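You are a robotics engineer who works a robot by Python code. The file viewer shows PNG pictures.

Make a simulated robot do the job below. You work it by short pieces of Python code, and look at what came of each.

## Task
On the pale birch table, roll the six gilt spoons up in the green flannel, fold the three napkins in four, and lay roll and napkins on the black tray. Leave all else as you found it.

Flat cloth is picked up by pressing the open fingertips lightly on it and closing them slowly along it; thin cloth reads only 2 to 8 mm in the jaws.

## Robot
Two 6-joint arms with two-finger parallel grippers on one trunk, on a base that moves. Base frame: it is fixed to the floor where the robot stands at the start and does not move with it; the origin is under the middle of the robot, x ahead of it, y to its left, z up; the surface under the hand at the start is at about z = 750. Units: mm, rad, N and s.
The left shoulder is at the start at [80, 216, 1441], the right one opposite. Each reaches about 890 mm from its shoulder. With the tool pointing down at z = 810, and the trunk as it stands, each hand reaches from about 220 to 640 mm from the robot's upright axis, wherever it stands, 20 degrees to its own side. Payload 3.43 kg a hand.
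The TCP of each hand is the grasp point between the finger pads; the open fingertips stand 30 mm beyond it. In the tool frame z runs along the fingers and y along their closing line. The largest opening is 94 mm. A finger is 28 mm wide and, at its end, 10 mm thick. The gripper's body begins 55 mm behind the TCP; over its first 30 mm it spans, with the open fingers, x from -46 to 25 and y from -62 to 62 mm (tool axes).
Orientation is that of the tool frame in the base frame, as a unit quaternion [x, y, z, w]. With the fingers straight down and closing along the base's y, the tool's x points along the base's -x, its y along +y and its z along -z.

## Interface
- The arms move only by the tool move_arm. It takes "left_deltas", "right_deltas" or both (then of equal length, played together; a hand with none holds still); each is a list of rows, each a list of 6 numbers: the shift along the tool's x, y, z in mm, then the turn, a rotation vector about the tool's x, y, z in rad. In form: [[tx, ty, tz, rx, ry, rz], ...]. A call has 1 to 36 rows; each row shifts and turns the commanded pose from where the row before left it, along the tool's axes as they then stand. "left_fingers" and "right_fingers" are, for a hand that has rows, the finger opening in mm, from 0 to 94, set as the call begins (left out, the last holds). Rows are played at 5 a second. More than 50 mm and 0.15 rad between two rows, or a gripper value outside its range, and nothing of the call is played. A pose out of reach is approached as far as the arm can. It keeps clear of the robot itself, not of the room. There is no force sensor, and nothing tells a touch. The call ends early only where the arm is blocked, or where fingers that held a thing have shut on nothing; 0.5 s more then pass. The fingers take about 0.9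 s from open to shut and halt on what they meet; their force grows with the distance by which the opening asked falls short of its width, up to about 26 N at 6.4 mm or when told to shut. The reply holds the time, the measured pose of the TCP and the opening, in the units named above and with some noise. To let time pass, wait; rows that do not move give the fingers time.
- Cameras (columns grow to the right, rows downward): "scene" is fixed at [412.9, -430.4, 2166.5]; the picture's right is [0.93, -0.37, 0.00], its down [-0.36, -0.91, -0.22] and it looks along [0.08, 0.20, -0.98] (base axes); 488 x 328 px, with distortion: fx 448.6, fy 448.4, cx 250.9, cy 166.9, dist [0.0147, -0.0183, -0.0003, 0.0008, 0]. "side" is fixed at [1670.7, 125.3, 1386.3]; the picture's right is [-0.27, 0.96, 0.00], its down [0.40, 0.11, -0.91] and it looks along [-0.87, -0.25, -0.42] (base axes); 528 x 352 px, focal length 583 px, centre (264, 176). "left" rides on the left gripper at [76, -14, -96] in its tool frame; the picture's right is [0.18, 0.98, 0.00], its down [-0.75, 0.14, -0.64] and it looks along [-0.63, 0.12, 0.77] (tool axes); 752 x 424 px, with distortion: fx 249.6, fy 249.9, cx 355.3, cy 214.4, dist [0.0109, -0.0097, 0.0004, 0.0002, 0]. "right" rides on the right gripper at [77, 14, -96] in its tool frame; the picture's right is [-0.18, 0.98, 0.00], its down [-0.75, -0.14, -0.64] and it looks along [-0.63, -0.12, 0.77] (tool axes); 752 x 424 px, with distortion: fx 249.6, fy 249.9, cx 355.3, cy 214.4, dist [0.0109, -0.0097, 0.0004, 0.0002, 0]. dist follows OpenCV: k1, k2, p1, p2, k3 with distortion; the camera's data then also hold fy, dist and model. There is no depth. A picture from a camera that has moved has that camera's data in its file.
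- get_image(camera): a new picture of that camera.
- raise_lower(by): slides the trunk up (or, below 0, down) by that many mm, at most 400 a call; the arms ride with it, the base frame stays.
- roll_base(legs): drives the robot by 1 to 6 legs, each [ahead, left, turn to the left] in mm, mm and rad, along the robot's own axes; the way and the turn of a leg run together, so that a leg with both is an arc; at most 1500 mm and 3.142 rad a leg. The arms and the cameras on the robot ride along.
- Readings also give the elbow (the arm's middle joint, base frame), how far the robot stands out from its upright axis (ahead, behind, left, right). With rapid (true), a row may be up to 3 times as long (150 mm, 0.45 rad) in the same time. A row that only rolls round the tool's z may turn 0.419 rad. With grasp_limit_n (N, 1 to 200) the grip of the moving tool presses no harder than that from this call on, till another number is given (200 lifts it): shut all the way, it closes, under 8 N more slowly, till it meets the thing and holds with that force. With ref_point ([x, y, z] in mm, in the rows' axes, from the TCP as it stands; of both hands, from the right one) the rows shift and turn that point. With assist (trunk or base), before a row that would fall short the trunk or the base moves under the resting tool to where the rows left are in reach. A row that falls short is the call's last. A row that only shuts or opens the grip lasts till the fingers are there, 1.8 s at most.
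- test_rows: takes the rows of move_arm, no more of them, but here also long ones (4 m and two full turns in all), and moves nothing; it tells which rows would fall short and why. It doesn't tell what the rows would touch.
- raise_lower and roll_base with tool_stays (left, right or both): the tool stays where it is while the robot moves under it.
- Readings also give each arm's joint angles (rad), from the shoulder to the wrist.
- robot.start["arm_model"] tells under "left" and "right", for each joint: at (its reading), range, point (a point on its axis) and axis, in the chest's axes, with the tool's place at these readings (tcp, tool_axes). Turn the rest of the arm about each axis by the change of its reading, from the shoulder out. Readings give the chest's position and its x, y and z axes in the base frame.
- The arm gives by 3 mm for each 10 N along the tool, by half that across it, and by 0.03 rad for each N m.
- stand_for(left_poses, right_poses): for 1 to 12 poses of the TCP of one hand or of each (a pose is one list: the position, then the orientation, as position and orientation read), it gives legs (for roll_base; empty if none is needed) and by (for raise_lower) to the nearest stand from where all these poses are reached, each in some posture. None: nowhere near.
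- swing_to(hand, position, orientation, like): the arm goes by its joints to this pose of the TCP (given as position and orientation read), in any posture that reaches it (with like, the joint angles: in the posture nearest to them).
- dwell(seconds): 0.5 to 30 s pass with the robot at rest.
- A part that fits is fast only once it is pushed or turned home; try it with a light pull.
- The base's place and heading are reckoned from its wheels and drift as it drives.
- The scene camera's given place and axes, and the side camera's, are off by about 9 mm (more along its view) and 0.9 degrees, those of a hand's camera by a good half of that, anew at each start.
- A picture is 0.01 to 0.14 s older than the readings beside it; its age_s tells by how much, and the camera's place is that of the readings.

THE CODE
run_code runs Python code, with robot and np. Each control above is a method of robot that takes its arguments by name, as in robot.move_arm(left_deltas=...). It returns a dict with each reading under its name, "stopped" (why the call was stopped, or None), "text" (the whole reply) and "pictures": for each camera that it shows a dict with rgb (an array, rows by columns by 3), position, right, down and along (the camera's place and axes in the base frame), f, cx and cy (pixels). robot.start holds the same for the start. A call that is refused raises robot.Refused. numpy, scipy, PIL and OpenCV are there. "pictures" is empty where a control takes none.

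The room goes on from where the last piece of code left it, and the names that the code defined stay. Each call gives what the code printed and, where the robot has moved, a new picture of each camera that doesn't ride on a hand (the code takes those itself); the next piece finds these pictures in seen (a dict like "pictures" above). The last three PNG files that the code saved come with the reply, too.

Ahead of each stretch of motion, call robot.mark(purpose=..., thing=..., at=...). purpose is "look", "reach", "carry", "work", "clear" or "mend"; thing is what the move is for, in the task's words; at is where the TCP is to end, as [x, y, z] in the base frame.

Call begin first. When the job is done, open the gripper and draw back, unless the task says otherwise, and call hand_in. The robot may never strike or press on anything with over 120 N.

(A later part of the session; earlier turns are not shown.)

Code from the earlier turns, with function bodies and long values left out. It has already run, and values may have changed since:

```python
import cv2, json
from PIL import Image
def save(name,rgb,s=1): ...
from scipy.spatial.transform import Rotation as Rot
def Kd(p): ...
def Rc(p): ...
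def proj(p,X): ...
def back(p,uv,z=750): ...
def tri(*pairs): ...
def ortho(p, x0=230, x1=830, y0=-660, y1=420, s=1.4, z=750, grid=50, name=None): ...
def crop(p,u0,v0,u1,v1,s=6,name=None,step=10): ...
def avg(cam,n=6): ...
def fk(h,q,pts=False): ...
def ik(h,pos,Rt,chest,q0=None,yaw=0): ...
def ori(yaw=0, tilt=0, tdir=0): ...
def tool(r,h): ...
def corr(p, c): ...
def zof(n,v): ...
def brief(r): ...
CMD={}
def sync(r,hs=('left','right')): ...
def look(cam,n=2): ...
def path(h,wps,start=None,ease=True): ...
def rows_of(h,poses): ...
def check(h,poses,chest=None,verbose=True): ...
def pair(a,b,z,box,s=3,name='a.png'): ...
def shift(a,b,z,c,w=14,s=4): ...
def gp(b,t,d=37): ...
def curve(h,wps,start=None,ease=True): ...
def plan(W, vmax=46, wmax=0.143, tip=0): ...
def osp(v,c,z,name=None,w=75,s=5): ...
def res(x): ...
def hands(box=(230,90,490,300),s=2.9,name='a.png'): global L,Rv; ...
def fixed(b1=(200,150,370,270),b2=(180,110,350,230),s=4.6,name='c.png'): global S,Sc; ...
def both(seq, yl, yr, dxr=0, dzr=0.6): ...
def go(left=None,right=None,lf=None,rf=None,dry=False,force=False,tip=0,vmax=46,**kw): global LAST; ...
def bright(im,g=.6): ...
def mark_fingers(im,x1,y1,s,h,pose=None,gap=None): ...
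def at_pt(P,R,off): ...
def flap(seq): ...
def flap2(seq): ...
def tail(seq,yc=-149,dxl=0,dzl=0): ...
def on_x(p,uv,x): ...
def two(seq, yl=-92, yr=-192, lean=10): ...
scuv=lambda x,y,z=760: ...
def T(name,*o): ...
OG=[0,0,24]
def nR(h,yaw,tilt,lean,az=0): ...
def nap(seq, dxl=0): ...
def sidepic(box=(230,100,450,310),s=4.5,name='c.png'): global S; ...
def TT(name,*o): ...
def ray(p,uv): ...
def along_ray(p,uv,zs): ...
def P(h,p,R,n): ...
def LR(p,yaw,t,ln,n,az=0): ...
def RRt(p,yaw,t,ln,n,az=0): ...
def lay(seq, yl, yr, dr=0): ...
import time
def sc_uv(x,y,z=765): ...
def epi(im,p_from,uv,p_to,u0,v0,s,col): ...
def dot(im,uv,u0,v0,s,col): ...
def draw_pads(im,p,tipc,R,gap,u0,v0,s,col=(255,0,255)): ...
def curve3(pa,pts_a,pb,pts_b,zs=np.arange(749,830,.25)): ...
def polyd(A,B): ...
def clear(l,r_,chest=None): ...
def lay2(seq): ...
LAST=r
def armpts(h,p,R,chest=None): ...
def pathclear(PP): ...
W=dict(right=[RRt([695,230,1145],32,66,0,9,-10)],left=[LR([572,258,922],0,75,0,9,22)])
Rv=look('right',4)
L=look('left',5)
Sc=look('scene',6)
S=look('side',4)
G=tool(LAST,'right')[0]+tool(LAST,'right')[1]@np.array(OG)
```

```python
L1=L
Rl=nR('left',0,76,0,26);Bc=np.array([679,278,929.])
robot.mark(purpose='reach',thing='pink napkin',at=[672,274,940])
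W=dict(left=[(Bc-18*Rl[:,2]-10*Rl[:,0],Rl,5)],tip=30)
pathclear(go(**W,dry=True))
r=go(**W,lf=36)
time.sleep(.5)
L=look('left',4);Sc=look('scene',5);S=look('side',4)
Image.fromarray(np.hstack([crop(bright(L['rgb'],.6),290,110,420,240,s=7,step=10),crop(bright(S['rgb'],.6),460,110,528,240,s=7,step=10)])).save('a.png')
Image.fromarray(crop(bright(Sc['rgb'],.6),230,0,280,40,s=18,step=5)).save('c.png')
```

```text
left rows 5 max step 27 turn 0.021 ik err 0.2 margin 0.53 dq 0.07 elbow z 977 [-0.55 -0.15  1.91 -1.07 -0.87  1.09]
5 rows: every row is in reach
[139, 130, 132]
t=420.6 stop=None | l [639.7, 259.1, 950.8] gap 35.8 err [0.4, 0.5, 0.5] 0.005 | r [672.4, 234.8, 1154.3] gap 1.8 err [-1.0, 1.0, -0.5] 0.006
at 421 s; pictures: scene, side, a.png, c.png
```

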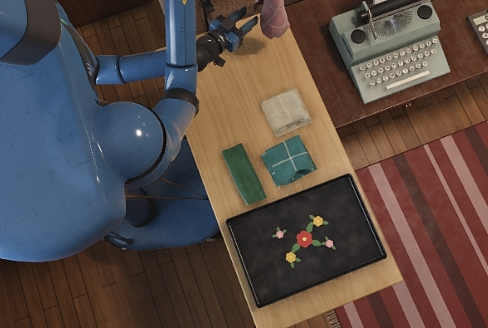

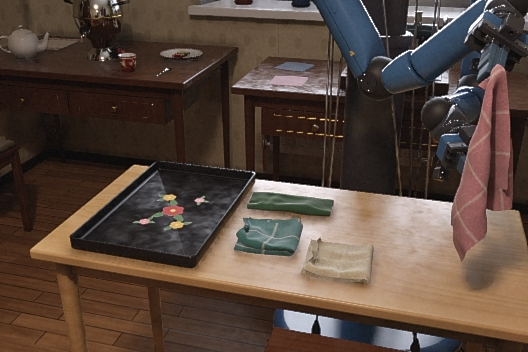

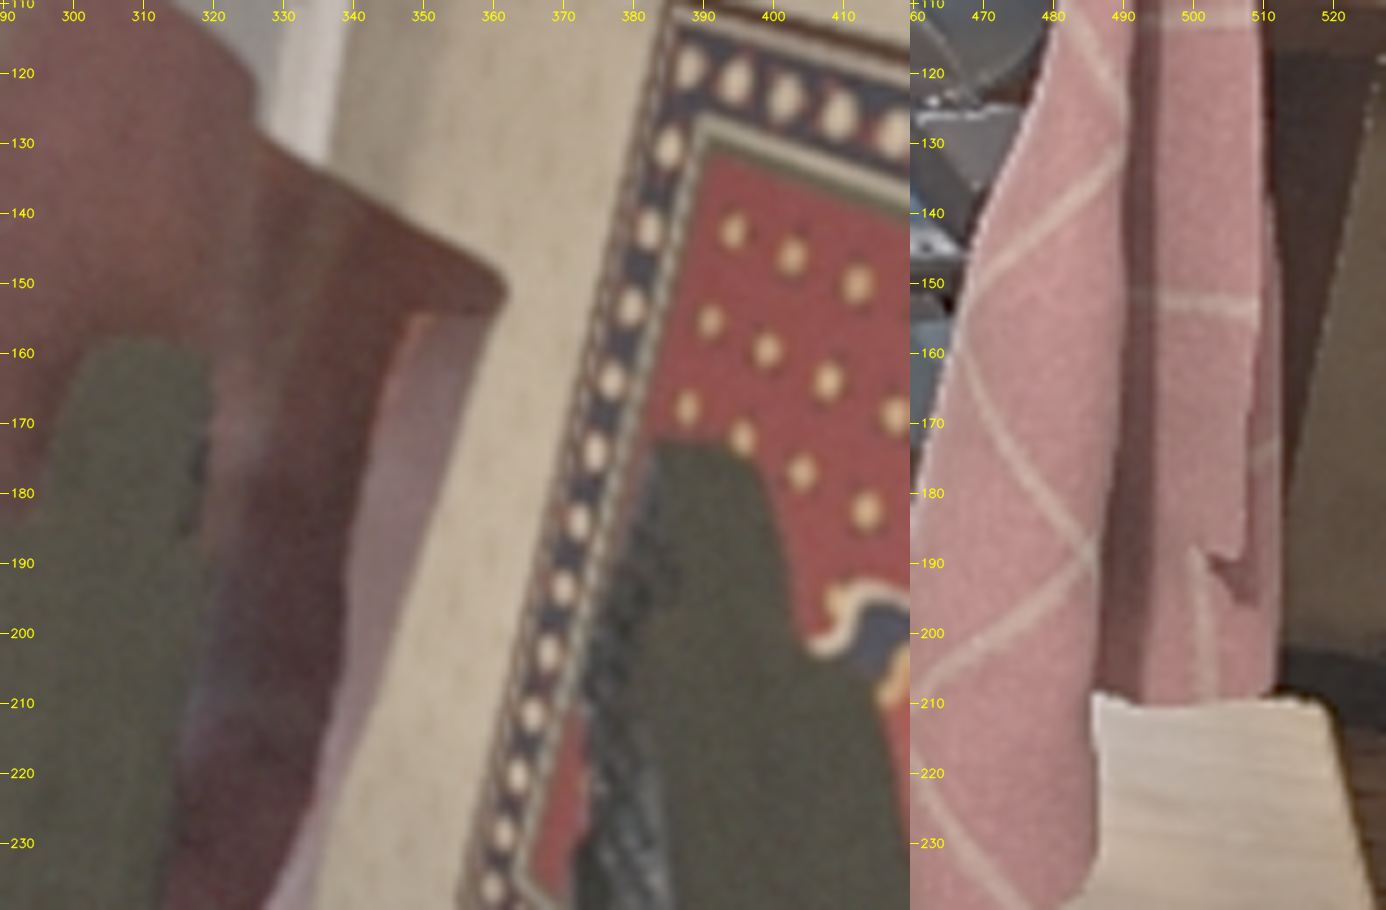

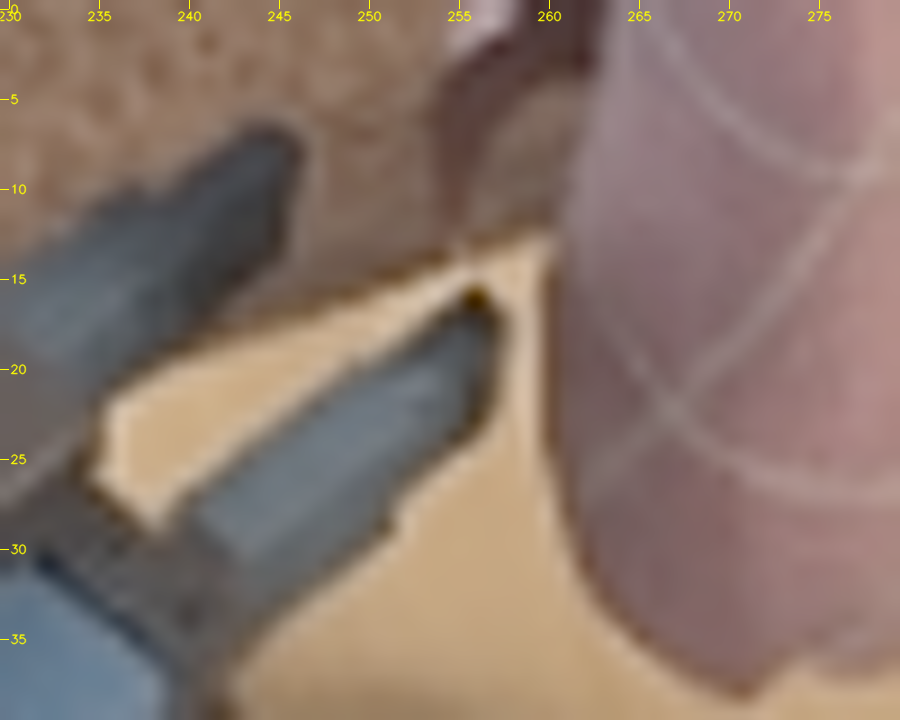

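```python
p,R=tool(LAST,'left')
for nm,q in [('R in low',[14,-18,30]),('R in top',[-14,-18,30]),('R out top',[-14,-28,30]),('R out low',[14,-28,30]),('L in low',[14,18,30]),('L in top',[-14,18,30]),('L out top',[-14,28,30])]:
    print(nm,proj(Sc,p+R@np.array(q,float)).round(1))
X=TT('corner',(L,(348,154.5)),(Sc,(254.5,13)));print(R.T@(X-p))
X=TT('corner LL',(L,(348,154.5)),(L1,(320,155.5)));print(R.T@(X-p))
X=TT('loop',(L,(362,151)),(S,(511.5,208)));print(R.T@(X-p))
```

```text
R in low [254.9  21.7]
R in top [256.4  15.2]
R out top [258.9  17.3]
R out low [257.4  23.7]
L in low [246.2  14.5]
L in top [247.5   7.9]
L out top [245.1   5.9]
corner [680.9 279.6 930.5] res [2.7, 0.5] d 220.0
[ 8.47260622  0.36247603 49.57969604]
corner LL [681.3 277.5 929.9] res [0.4, 0.2] d 220.0
[ 9.25127296 -1.6179653  49.19013154]
loop [709.9 304.1 929.9] res [4.2, 1.8] d 227.0
[ 0.13098375  9.70158531 85.39046999]
at 421 s; pictures: none, as the robot has not moved
```

```python
p0,R0c=CMD['left']
r=go(left=[(p0+R0c@np.array([1,4.5,39]),R0c,4)],lf=25)
time.sleep(.4)
L=look('left',4);Sc=look('scene',5);S=look('side',4)
Image.fromarray(np.hstack([crop(bright(L['rgb'],.5),290,110,420,240,s=7,step=10),crop(bright(S['rgb'],.6),460,110,528,240,s=7,step=10)])).save('a.png')
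Image.fromarray(crop(bright(Sc['rgb'],.6),230,0,280,40,s=18,step=5)).save('c.png')
```

```text
t=422.1 stop=None | l [670.9, 280.1, 939.9] gap 24.8 err [-0.2, 0.9, -0.0] 0.005 | r [672.3, 234.8, 1154.3] gap 1.8 err [-1.1, 1.0, -0.5] 0.006
at 423 s; pictures: scene, side, a.png, c.png
```

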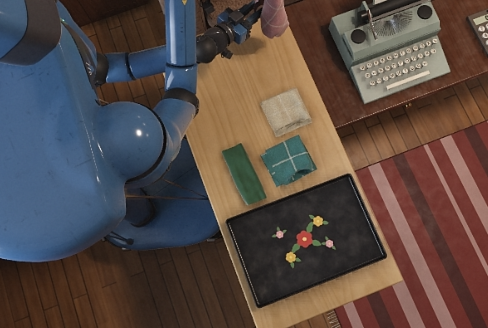

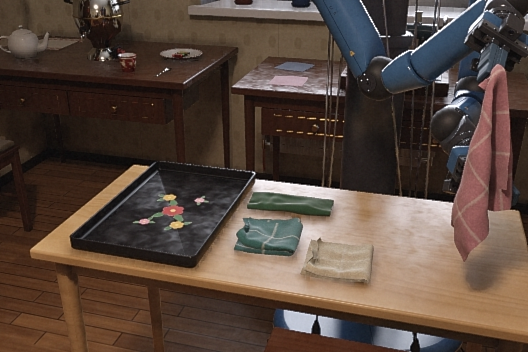

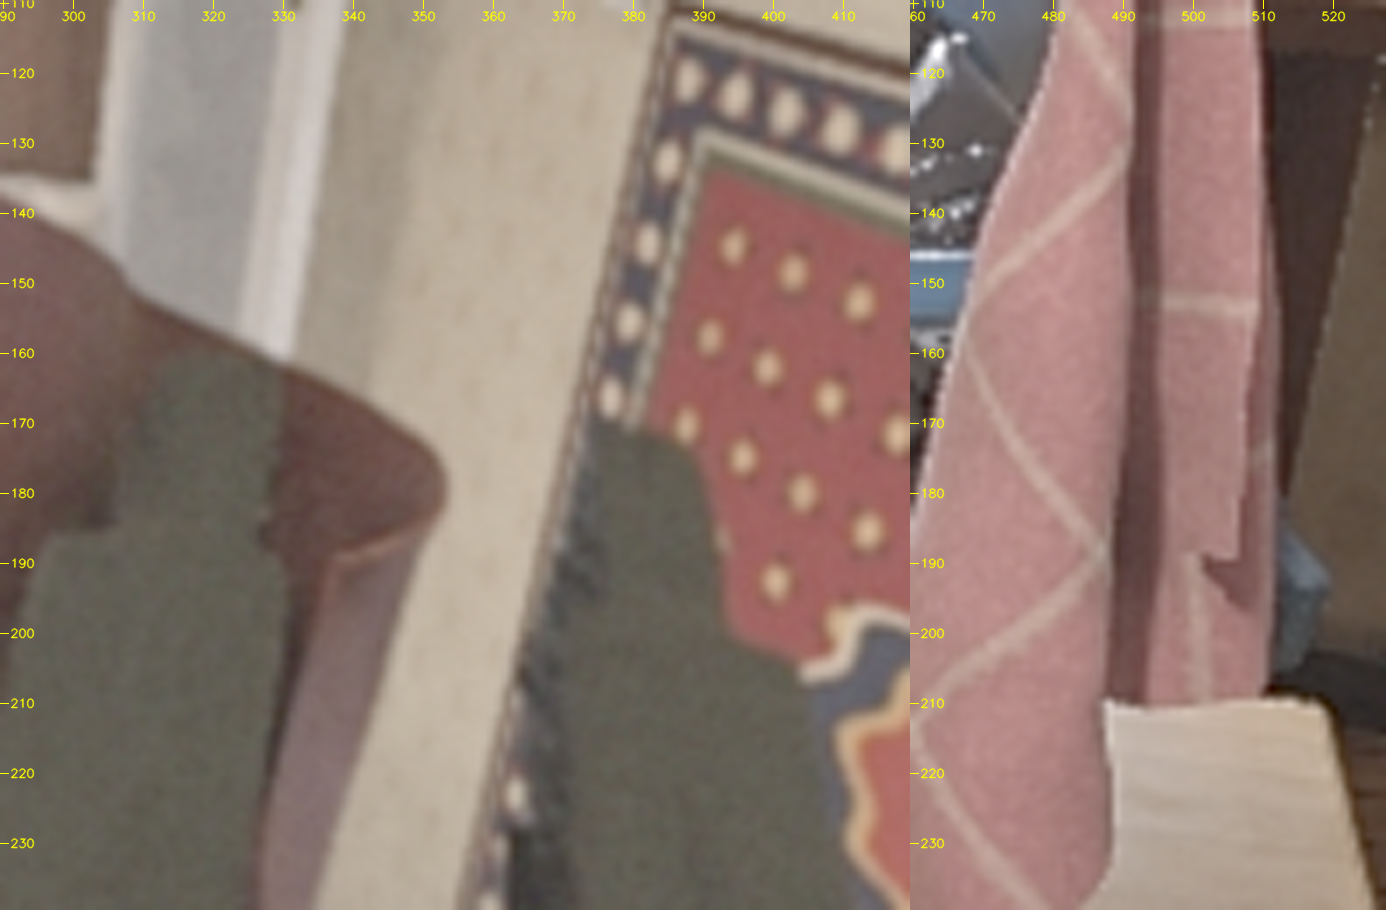

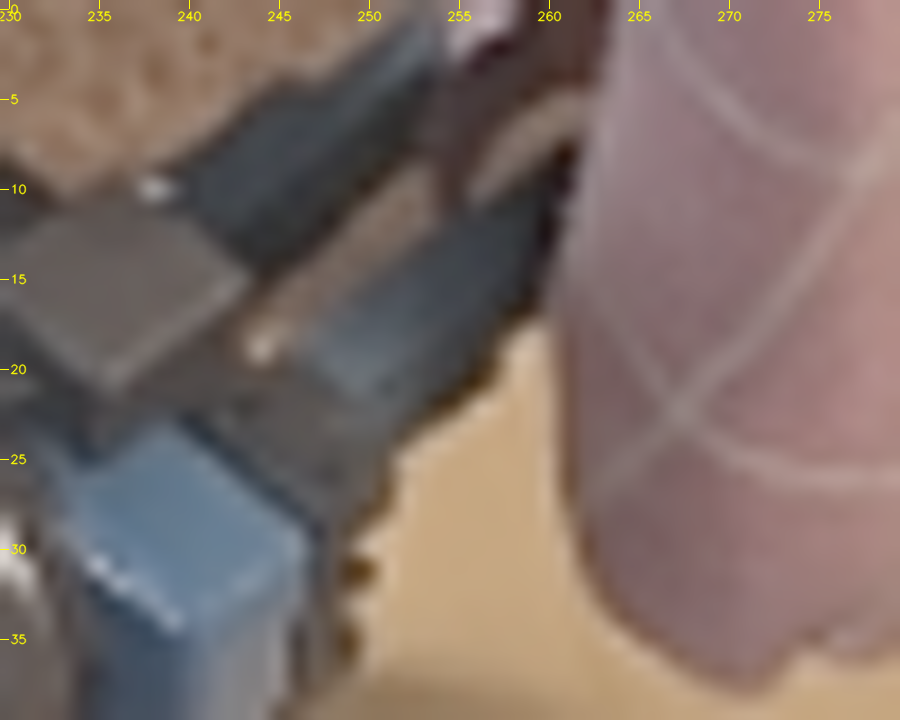

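```python
p,R=tool(LAST,'left');X=TT('corner',(L,(337,189.5)),(L1,(320,155.5)));print(R.T@(X-p))
r=go(left=[(None,None,1)],lf=0,grasp_limit_n=7.5)
L=look('left',4);Rv=look('right',3);S=look('side',4)
Image.fromarray(np.hstack([crop(bright(L['rgb'],.5),290,110,420,240,s=7,step=10),crop(bright(S['rgb'],.6),455,30,528,160,s=7,step=10)])).save('a.png')
```

```text
corner [679.  276.7 929.6] res [0.1, 0.1] d 220.0
[ 8.57531843 -6.5755806   8.14500201]
t=424.4 stop=None | l [671.2, 279.8, 940.1] gap 6.0 err [0.1, 0.6, 0.2] 0.006 | r [672.3, 234.8, 1154.3] gap 1.8 err [-1.1, 1.0, -0.5] 0.006
at 425 s; pictures: scene, side, a.png
```

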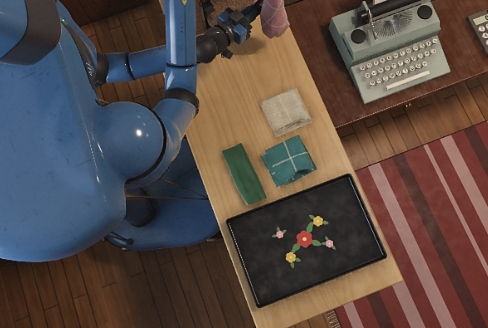

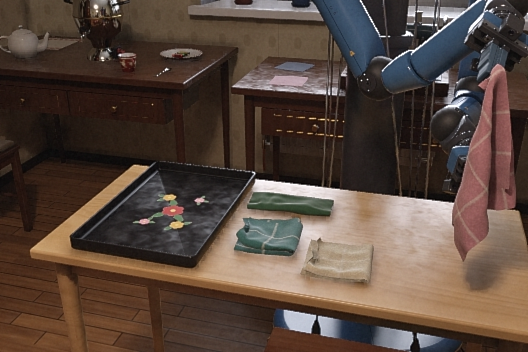

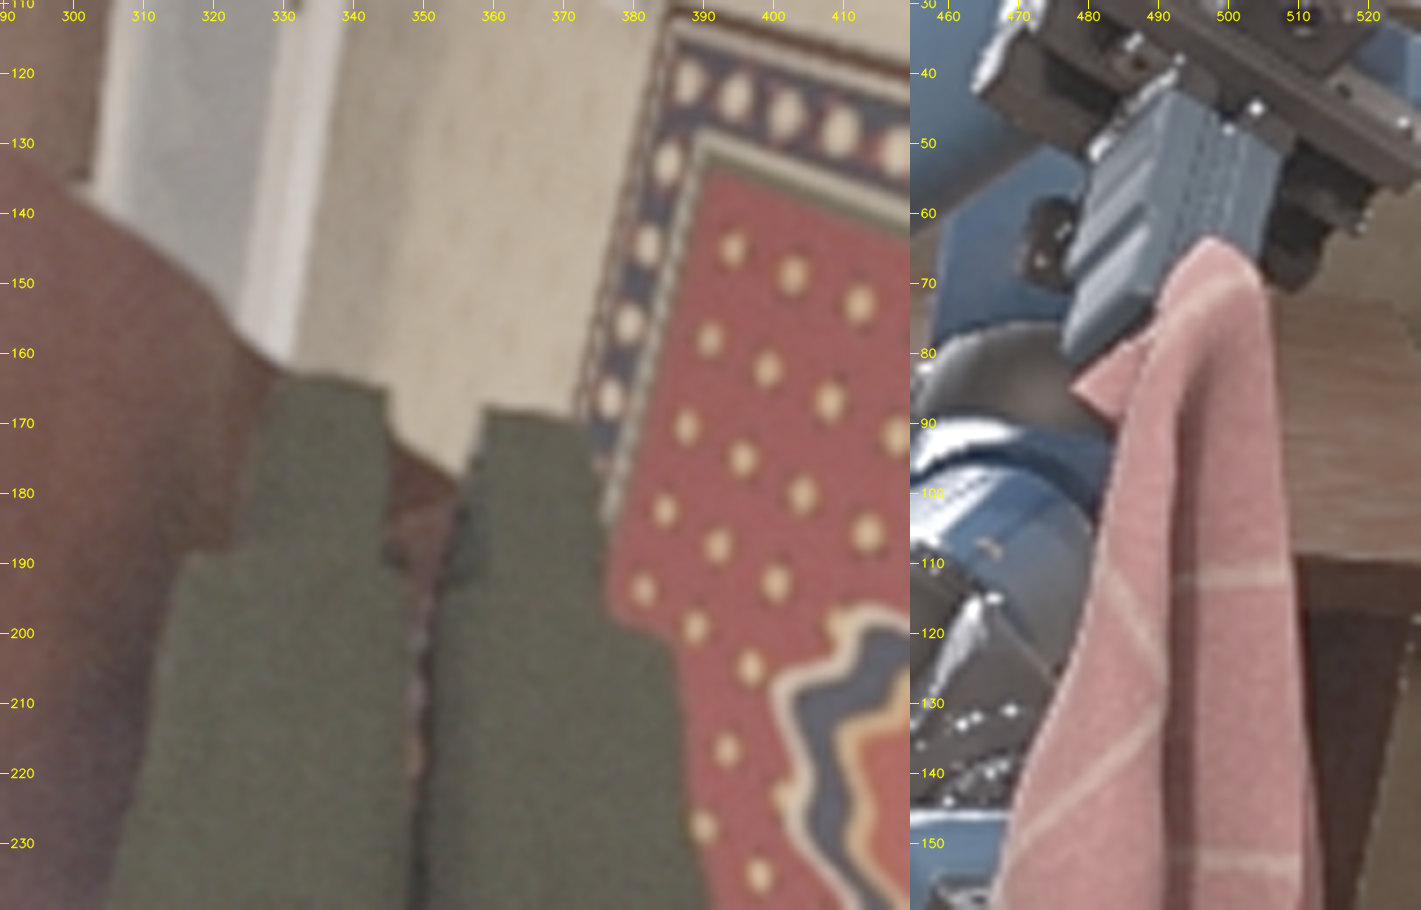

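```python
def PR(beta,gam,al=0): return Rot.from_euler('z',al,degrees=True).as_matrix()@Rot.from_euler('y',90-beta,degrees=True).as_matrix()@ori(0,90-gam,90)
OC=np.array([14,0,22.])   # the held corner in the right tool
def RP(p,R,n): return (at_pt(p,R,OC),R,n)
Rs=CMD['right'][1];Re=PR(55,15,-8)
# untwisted path, as a chain of quaternions
chain=[nR('right',32,t,0,-10) for t in np.linspace(66,0,8)]+[ori(22*(1-k),75*k,90) for k in np.linspace(0,1,8)]+[PR(b,15) for b in np.linspace(90,55,5)]+[Re]
q=Rot.from_matrix(chain[0]).as_quat();q0=q.copy()
for Rm in chain[1:]:
    q2=Rot.from_matrix(Rm).as_quat();q=q2 if q2@q>0 else -q2
print('dot',q@q0,'angle',np.degrees((Rot.from_matrix(Re)*Rot.from_matrix(Rs).inv()).magnitude()))
from scipy.spatial.transform import Slerp
sl=Slerp([0,1],Rot.from_matrix([Rs,Re]))
for k in (.33,.66): print(sl(k).as_matrix()[:,2].round(2),(-sl(k).as_matrix()[:,0]).round(2))
print(CMD['right'][0]+Rs@OC, CMD['left'][0]+CMD['left'][1]@OG)
W=dict(left=[LR([678,305,962],35,68,0,6,18),LR([664,331,1008],65,57,0,6,8),LR([650,338,1050],90,46,0,6,0)],
       right=[RP([690,160,1118],sl(.36).as_matrix(),6),RP([672,122,1084],sl(.7).as_matrix(),6),RP([650,106,1050],Re,6)])
PP=go(**W,dry=True);pathclear(PP)
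print([int(np.linalg.norm(a[0]+a[1]@OG-b[0]-b[1]@OC)) for a,b in zip(PP['left'],PP['right'])])
```

```text
dot 0.35650373651177153 angle 138.22873381175611
[ 0.58  0.2  -0.79] [ 0.8  -0.01  0.59]
[ 0.2   0.67 -0.71] [ 0.97 -0.25  0.04]
[ 687.15670634  223.84966657 1134.96724648] [692.0657118  289.37928217 934.1038331 ]
left rows 20 max step 10 turn 0.108 ik err 0.0 margin 0.26 dq 0.20 elbow z 977 [-0.01  0.15  2.3   0.17 -1.66 -1.72]
right rows 20 max step 14 turn 0.137 ik err 9.6 margin 0.00 dq 0.17 elbow z 987 [ 0.15  0.13  1.88  1.34 -1.58  1.08]
20 rows: right hand would fall short: row 8, 9 (row 8: joint 5 at its end (1 is at the shoulder); short by 9.0 mm and 0.122 rad; another posture of the arm reaches the last pose; with assist the robot looks for a place from which the rows are in reach)
[157, 172, 193, 201, 203, 208, 214, 217, 220, 225]
[210, 208, 207, 207, 208, 210, 212, 214, 215, 216, 218, 220, 222, 222, 222, 223, 225, 228, 230, 232]
at 425 s; pictures: scene, side
```

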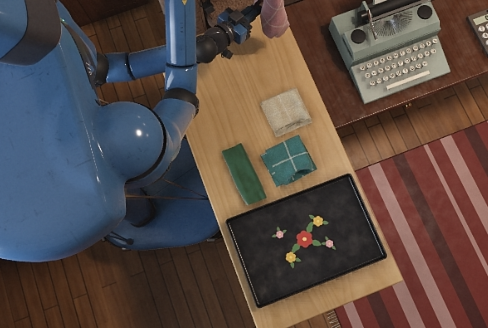

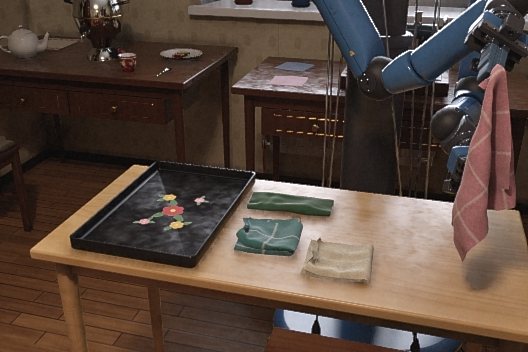

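```python
def up(R,deg):
    ax=np.cross(R[:,2],[0,0,1]);return Rot.from_rotvec(ax/np.linalg.norm(ax)*np.radians(deg)).as_matrix()@R
W=dict(left=[LR([678,305,962],35,68,0,6,18),LR([664,331,1008],65,57,0,6,8),LR([650,338,1050],90,46,0,6,0)],
       right=[RP([690,160,1112],up(sl(.36).as_matrix(),17),6),RP([672,122,1080],up(sl(.7).as_matrix(),14),6),RP([650,106,1050],Re,6)])
PP=go(**W,dry=True);pathclear(PP)
robot.mark(purpose='work',thing='pink napkin',at=[633,338,1067])
r=go(**W)
time.sleep(1)
L=look('left',3);Rv=look('right',3);S=look('side',4);Sc=look('scene',4)
Image.fromarray(np.hstack([bright(L['rgb'],.8),bright(Rv['rgb'],.8)])).save('a.png')
Image.fromarray(crop(bright(S['rgb'],.8),330,60,528,290,s=4.2,step=20)).save('c.png')
```

```text
left rows 21 max step 10 turn 0.121 ik err 0.0 margin 0.26 dq 0.20 elbow z 977 [-0.01  0.15  2.3   0.17 -1.66 -1.72]
right rows 21 max step 15 turn 0.138 ik err 0.2 margin 0.27 dq 0.17 elbow z 987 [ 0.15  0.13  1.88  1.34 -1.58  1.08]
21 rows: every row is in reach
[157, 173, 198, 200, 200, 203, 208, 214, 218, 223, 225]
left rows 21 max step 10 turn 0.121 ik err 0.0 margin 0.26 dq 0.20 elbow z 977 [-0.01  0.15  2.3   0.17 -1.66 -1.72]
right rows 21 max step 15 turn 0.138 ik err 0.2 margin 0.27 dq 0.17 elbow z 987 [ 0.15  0.13  1.88  1.34 -1.58  1.08]
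t=429.9 stop=None | l [632.4, 338.1, 1066.2] gap 6.0 err [-0.3, 0.1, -0.5] 0.007 | r [661.1, 83.5, 1046.6] gap 1.8 err [-0.5, 0.6, -0.0] 0.002
at 431 s; pictures: scene, side, a.png, c.png
```

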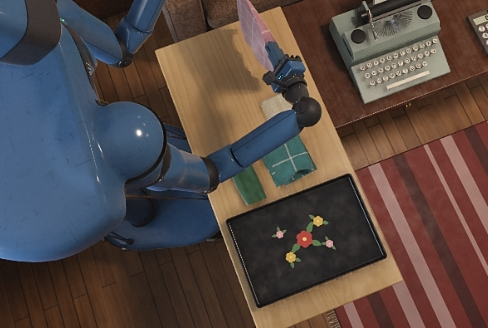

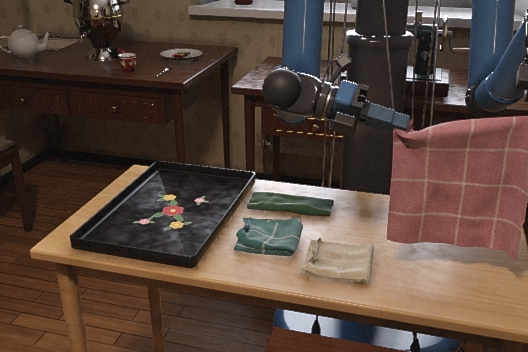

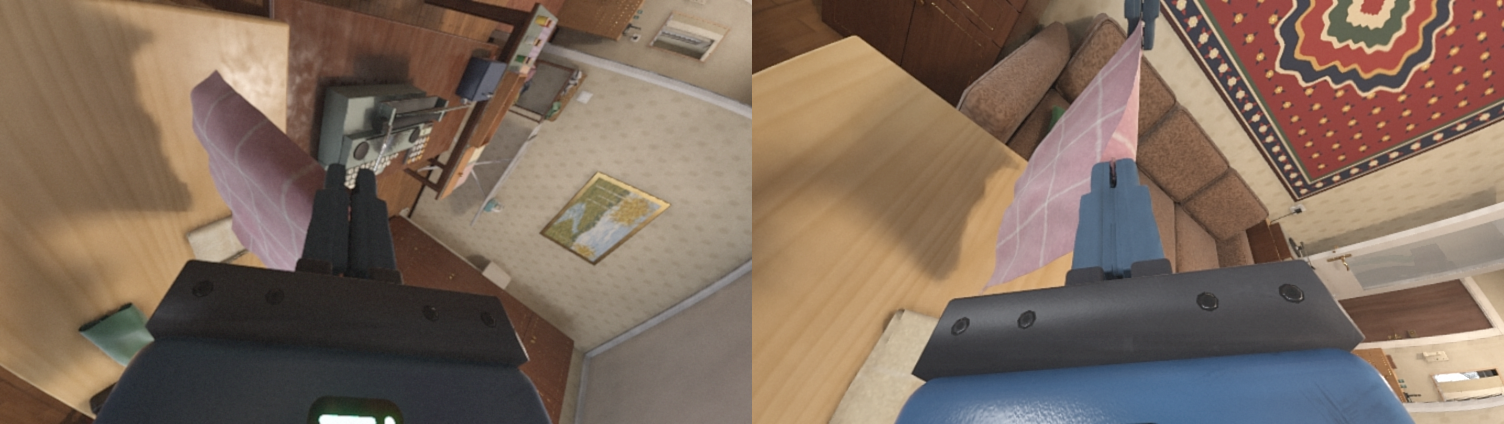

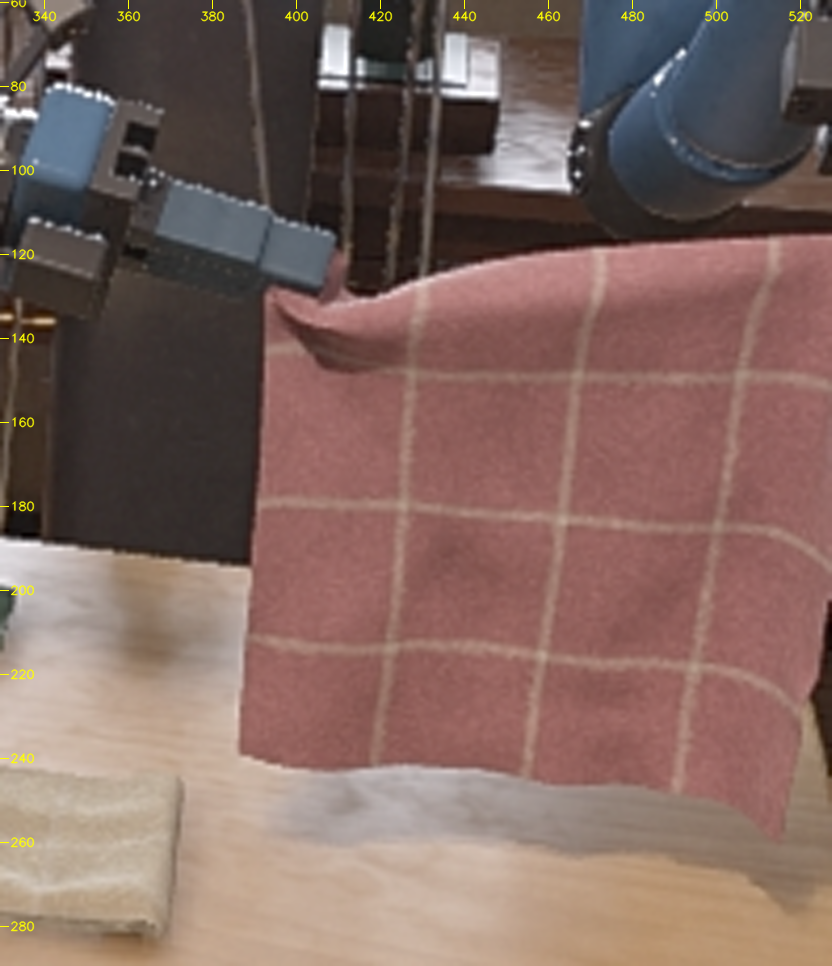

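```python
S=look('side',8);Rv=look('right',4);L=look('left',4)
Image.fromarray(np.hstack([crop(bright(S['rgb'],.7),375,100,445,165,s=12,step=10),crop(bright(Rv['rgb'],.8),310,120,420,222,s=7.65,step=10)[:780]])).save('a.png')
Image.fromarray(np.hstack([crop(bright(L['rgb'],.8),170,55,350,280,s=4,step=20),crop(bright(Rv['rgb'],.8),215,75,400,300,s=4,step=20)])).save('b.png')
```

```text
at 431 s; pictures: a.png, b.png
```

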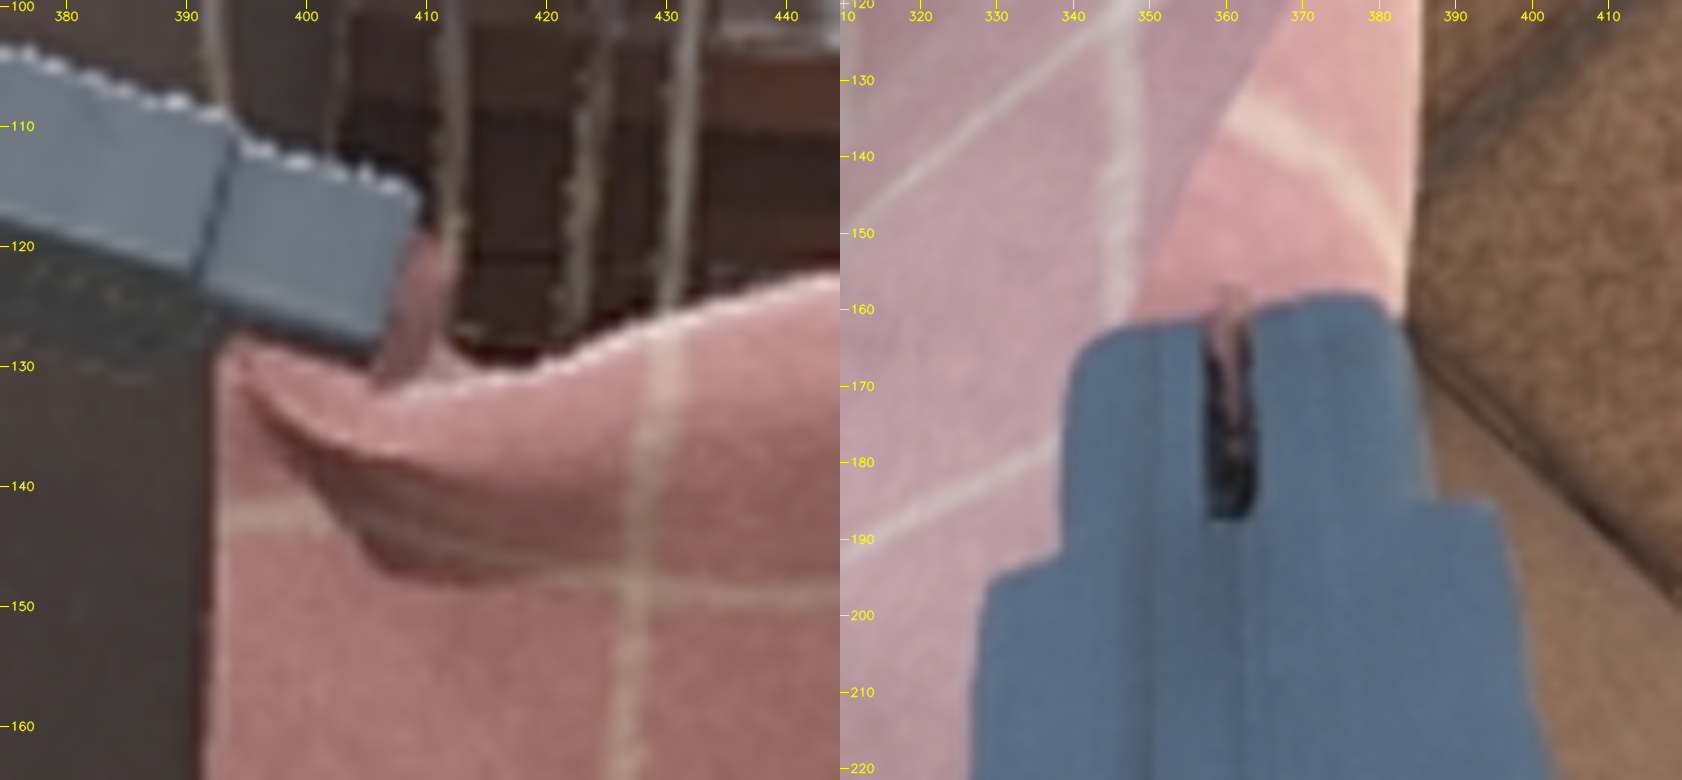

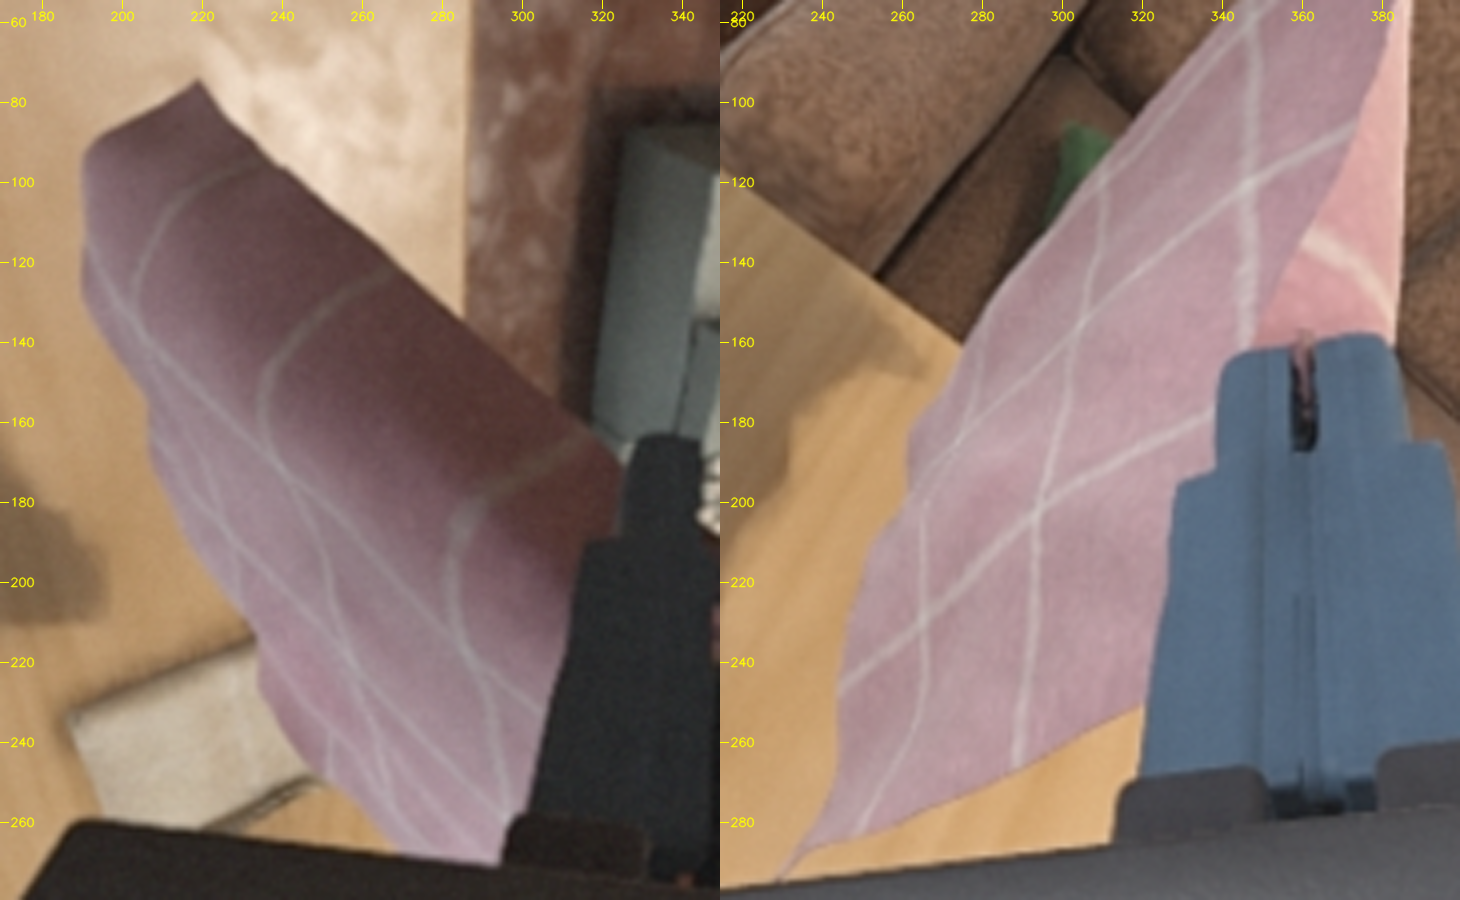

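```python
G=tool(LAST,'right')[0]+tool(LAST,'right')[1]@OC
cr=TT('low right',(Rv,(230,295)),(S,(386.5,239)))
G=tool(LAST,'left')[0]+tool(LAST,'left')[1]@np.array([8,0,9])
cl=TT('low left',(L,(219,74)),(S,(515,260)))
TT('hem s1',(Rv,(244.5,247)),(S,(419,241.5)))
TT('hem s3',(L,(190.5,115)),(S,(491,248)))
TT('top s1',(Rv,(360,135)),(S,(430,126.5)))
TT('x11',(Rv,(265,230)),(S,(422,214)));TT('x12',(Rv,(293.5,202)),(S,(425.5,180)));TT('x22',(Rv,(305,155)),(S,(463,183)))
```

```text
low right [673.9  98.  810.9] res [1.0, 0.6] d 240.0
low left [680.9 332.2 808. ] res [0.5, 0.3] d 256.0
hem s1 [663.1 158.9 808.6] res [1.0, 0.7] d 314.0
hem s3 [644.5 291.5 806.4] res [1.5, 0.8] d 259.0
top s1 [ 651.1  153.4 1038.3] res [1.7, 0.6] d 194.0
x11 [662.5 158.1 868.3] res [1.0, 0.6] d 269.0
x12 [658.5 157.  937.1] res [1.0, 0.5] d 226.0
x22 [649.  224.1 935.5] res [0.4, 0.2] d 175.0
at 431 s; pictures: none, as the robot has not moved
```

```python
robot.mark(purpose='work',thing='pink napkin',at=[745,80,885])
seq=[(636,1024,46,3,55,14,-6),(607,995,46,3,55,14,-4),(616,974,44,2,52,14,-3),(670,932,38,4,45,14,-3),(742,884,32,5,40,15,-5)]
W=dict(left=[LR([x,348,z],90,t,0,n) for x,z,t,n,b,g,a in seq],right=[RP([x-2,104,z+2],PR(b,g,a),n) for x,z,t,n,b,g,a in seq])
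pathclear(go(**W,dry=True))
go(left=W['left']+[LR([648,348,773],90,42,0,10)],right=W['right']+[RP([690,104,835],PR(70,38,5),6),RP([640,104,768],PR(88,52,10),6)],dry=True)
r=go(**W)
time.sleep(.5)
L=look('left',3);Rv=look('right',3);S=look('side',4);Sc=look('scene',4)
Image.fromarray(np.hstack([ortho(L,560,810,60,390,s=2.2,z=751,grid=20),ortho(Rv,560,810,60,390,s=2.2,z=751,grid=20)])).save('a.png')
ortho(Sc,560,810,60,390,s=2.6,z=751,grid=20,name='b.png')
Image.fromarray(crop(bright(S['rgb'],.8),330,150,528,320,s=4.2,step=20)).save('c.png')
```

```text
left rows 17 max step 23 turn 0.028 ik err 0.2 margin 0.23 dq 0.10 elbow z 977 [-0.06  0.3   1.61  0.1  -1.36 -1.75]
right rows 17 max step 23 turn 0.033 ik err 0.2 margin 0.40 dq 0.15 elbow z 979 [ 0.17  0.49  0.8   1.4  -1.56  0.6 ]
17 rows: every row is in reach
[228, 237, 237, 236, 236, 236, 236, 236, 237]
left rows 30 max step 21 turn 0.027 ik err 0.2 margin 0.23 dq 0.09 elbow z 977 [ 0.01 -0.06  1.64  0.23 -0.88 -1.92]
right rows 30 max step 21 turn 0.139 ik err 0.2 margin 0.35 dq 0.13 elbow z 979 [-0.05  0.2   1.34  0.66 -1.5   0.1 ]
30 rows: every row is in reach
left rows 17 max step 23 turn 0.028 ik err 0.2 margin 0.23 dq 0.10 elbow z 977 [-0.06  0.3   1.61  0.1  -1.36 -1.75]
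right rows 17 max step 23 turn 0.033 ik err 0.2 margin 0.40 dq 0.15 elbow z 979 [ 0.17  0.49  0.8   1.4  -1.56  0.6 ]
t=435.0 stop=None | l [729.4, 348.2, 903.6] gap 6.0 err [0.1, 0.2, -0.8] 0.004 | r [750.6, 82.4, 878.9] gap 1.8 err [-0.9, 0.7, -0.0] 0.003
at 435 s; pictures: scene, side, a.png, b.png, c.png
```

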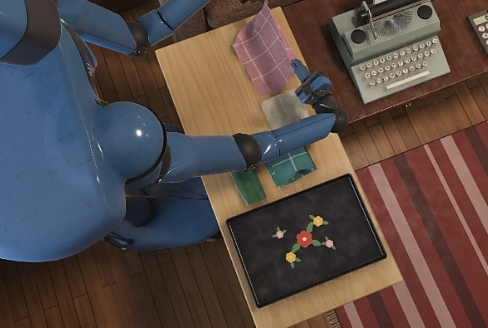

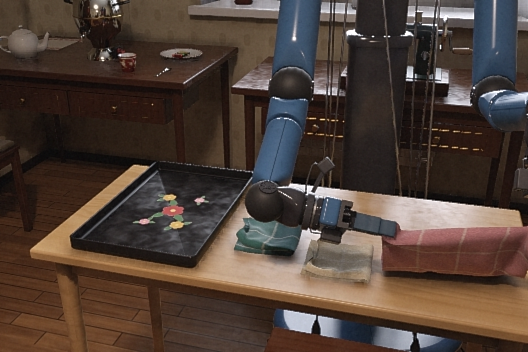

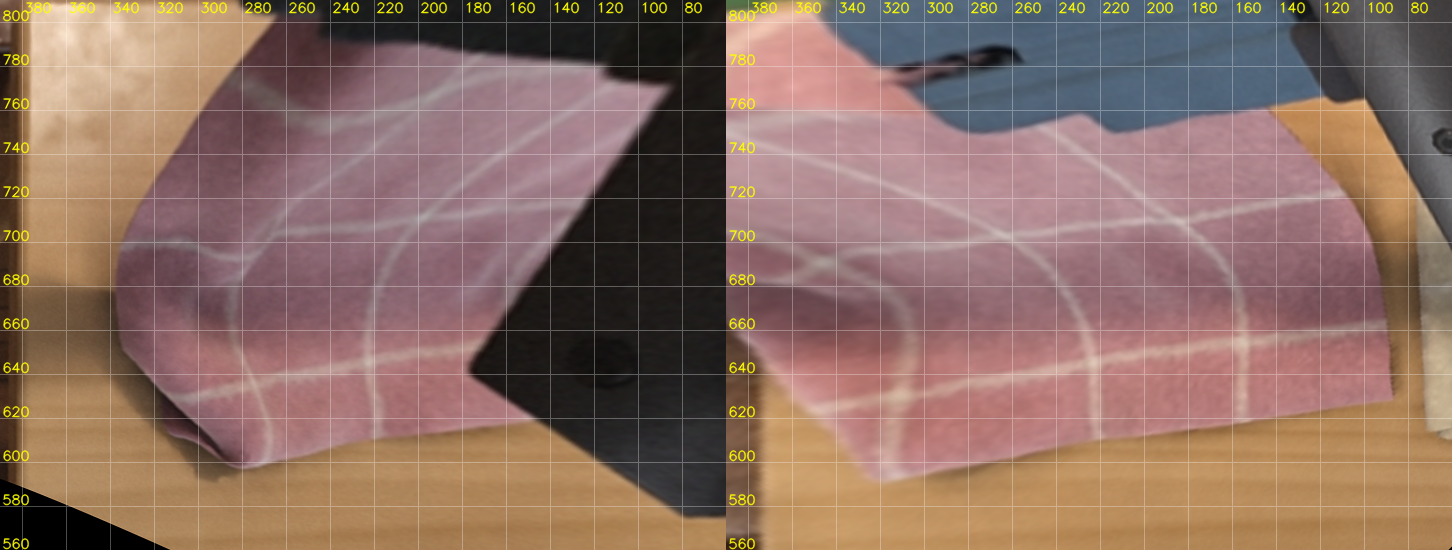

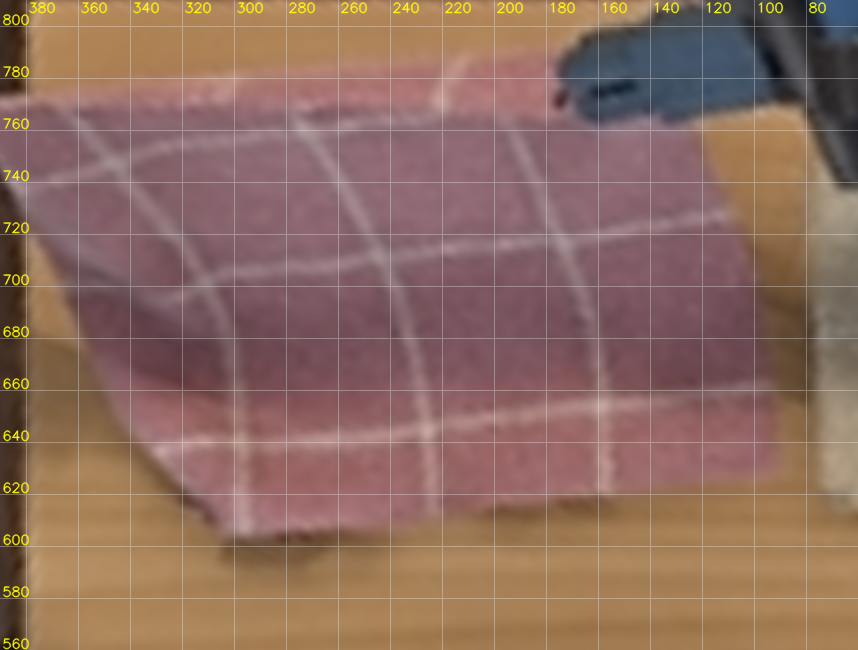

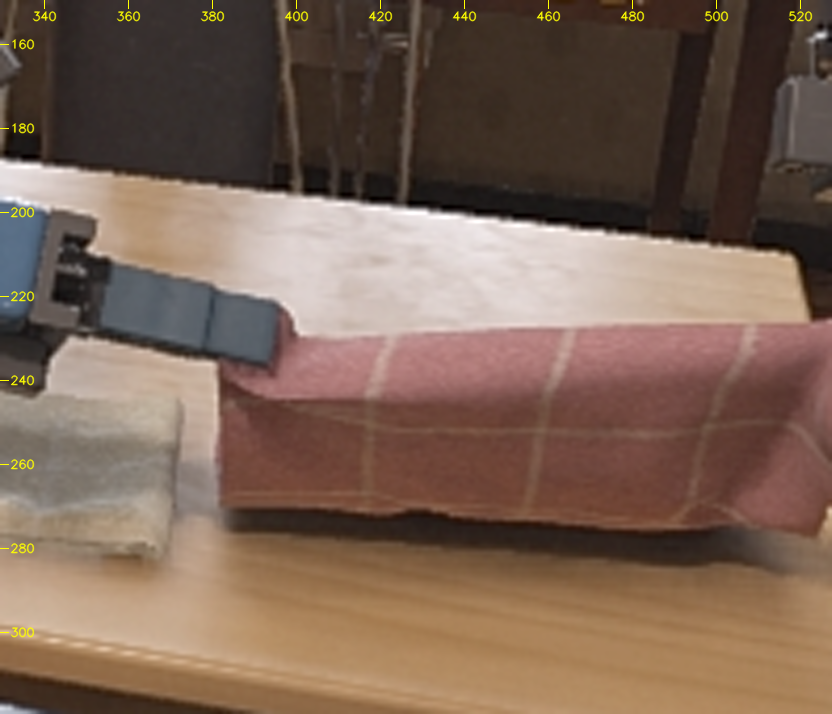

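```python
robot.mark(purpose='mend',thing='pink napkin',at=[570,82,1010])
def play(seq,yl=348,yr=104): return dict(left=[LR([x,yl,z],90,t,0,n) for x,z,t,n,b,g,a in seq],right=[RP([x-2,yr,z+2],PR(b,g,a),n) for x,z,t,n,b,g,a in seq])
W=play([(675,955,40,3,47,14,-3),(605,1010,46,4,52,14,-3),(562,1014,46,4,52,14,-3)])
r=go(**W)
time.sleep(1.2)
L=look('left',3);Rv=look('right',3);S=look('side',4);Sc=look('scene',4)
Image.fromarray(np.hstack([crop(bright(L['rgb'],.8),170,55,350,280,s=4,step=20),crop(bright(Rv['rgb'],.8),205,85,400,310,s=4,step=20)])).save('b.png')
Image.fromarray(crop(bright(S['rgb'],.8),330,90,528,290,s=4.2,step=20)).save('c.png')
```

```text
left rows 11 max step 41 turn 0.060 ik err 0.2 margin 0.08 dq 0.18 elbow z 977 [ 0.12 -0.14  2.48  0.26 -1.58 -1.83]
right rows 11 max step 41 turn 0.054 ik err 0.2 margin 0.38 dq 0.28 elbow z 977 [ 0.13 -0.09  2.01  1.38 -1.62  1.02]
t=437.8 stop=None | l [544.4, 348.2, 1030.4] gap 6.0 err [-0.3, 0.2, -0.3] 0.007 | r [571.4, 82.8, 1011.2] gap 1.8 err [-1.8, 0.9, -0.4] 0.003
at 439 s; pictures: scene, side, b.png, c.png
```

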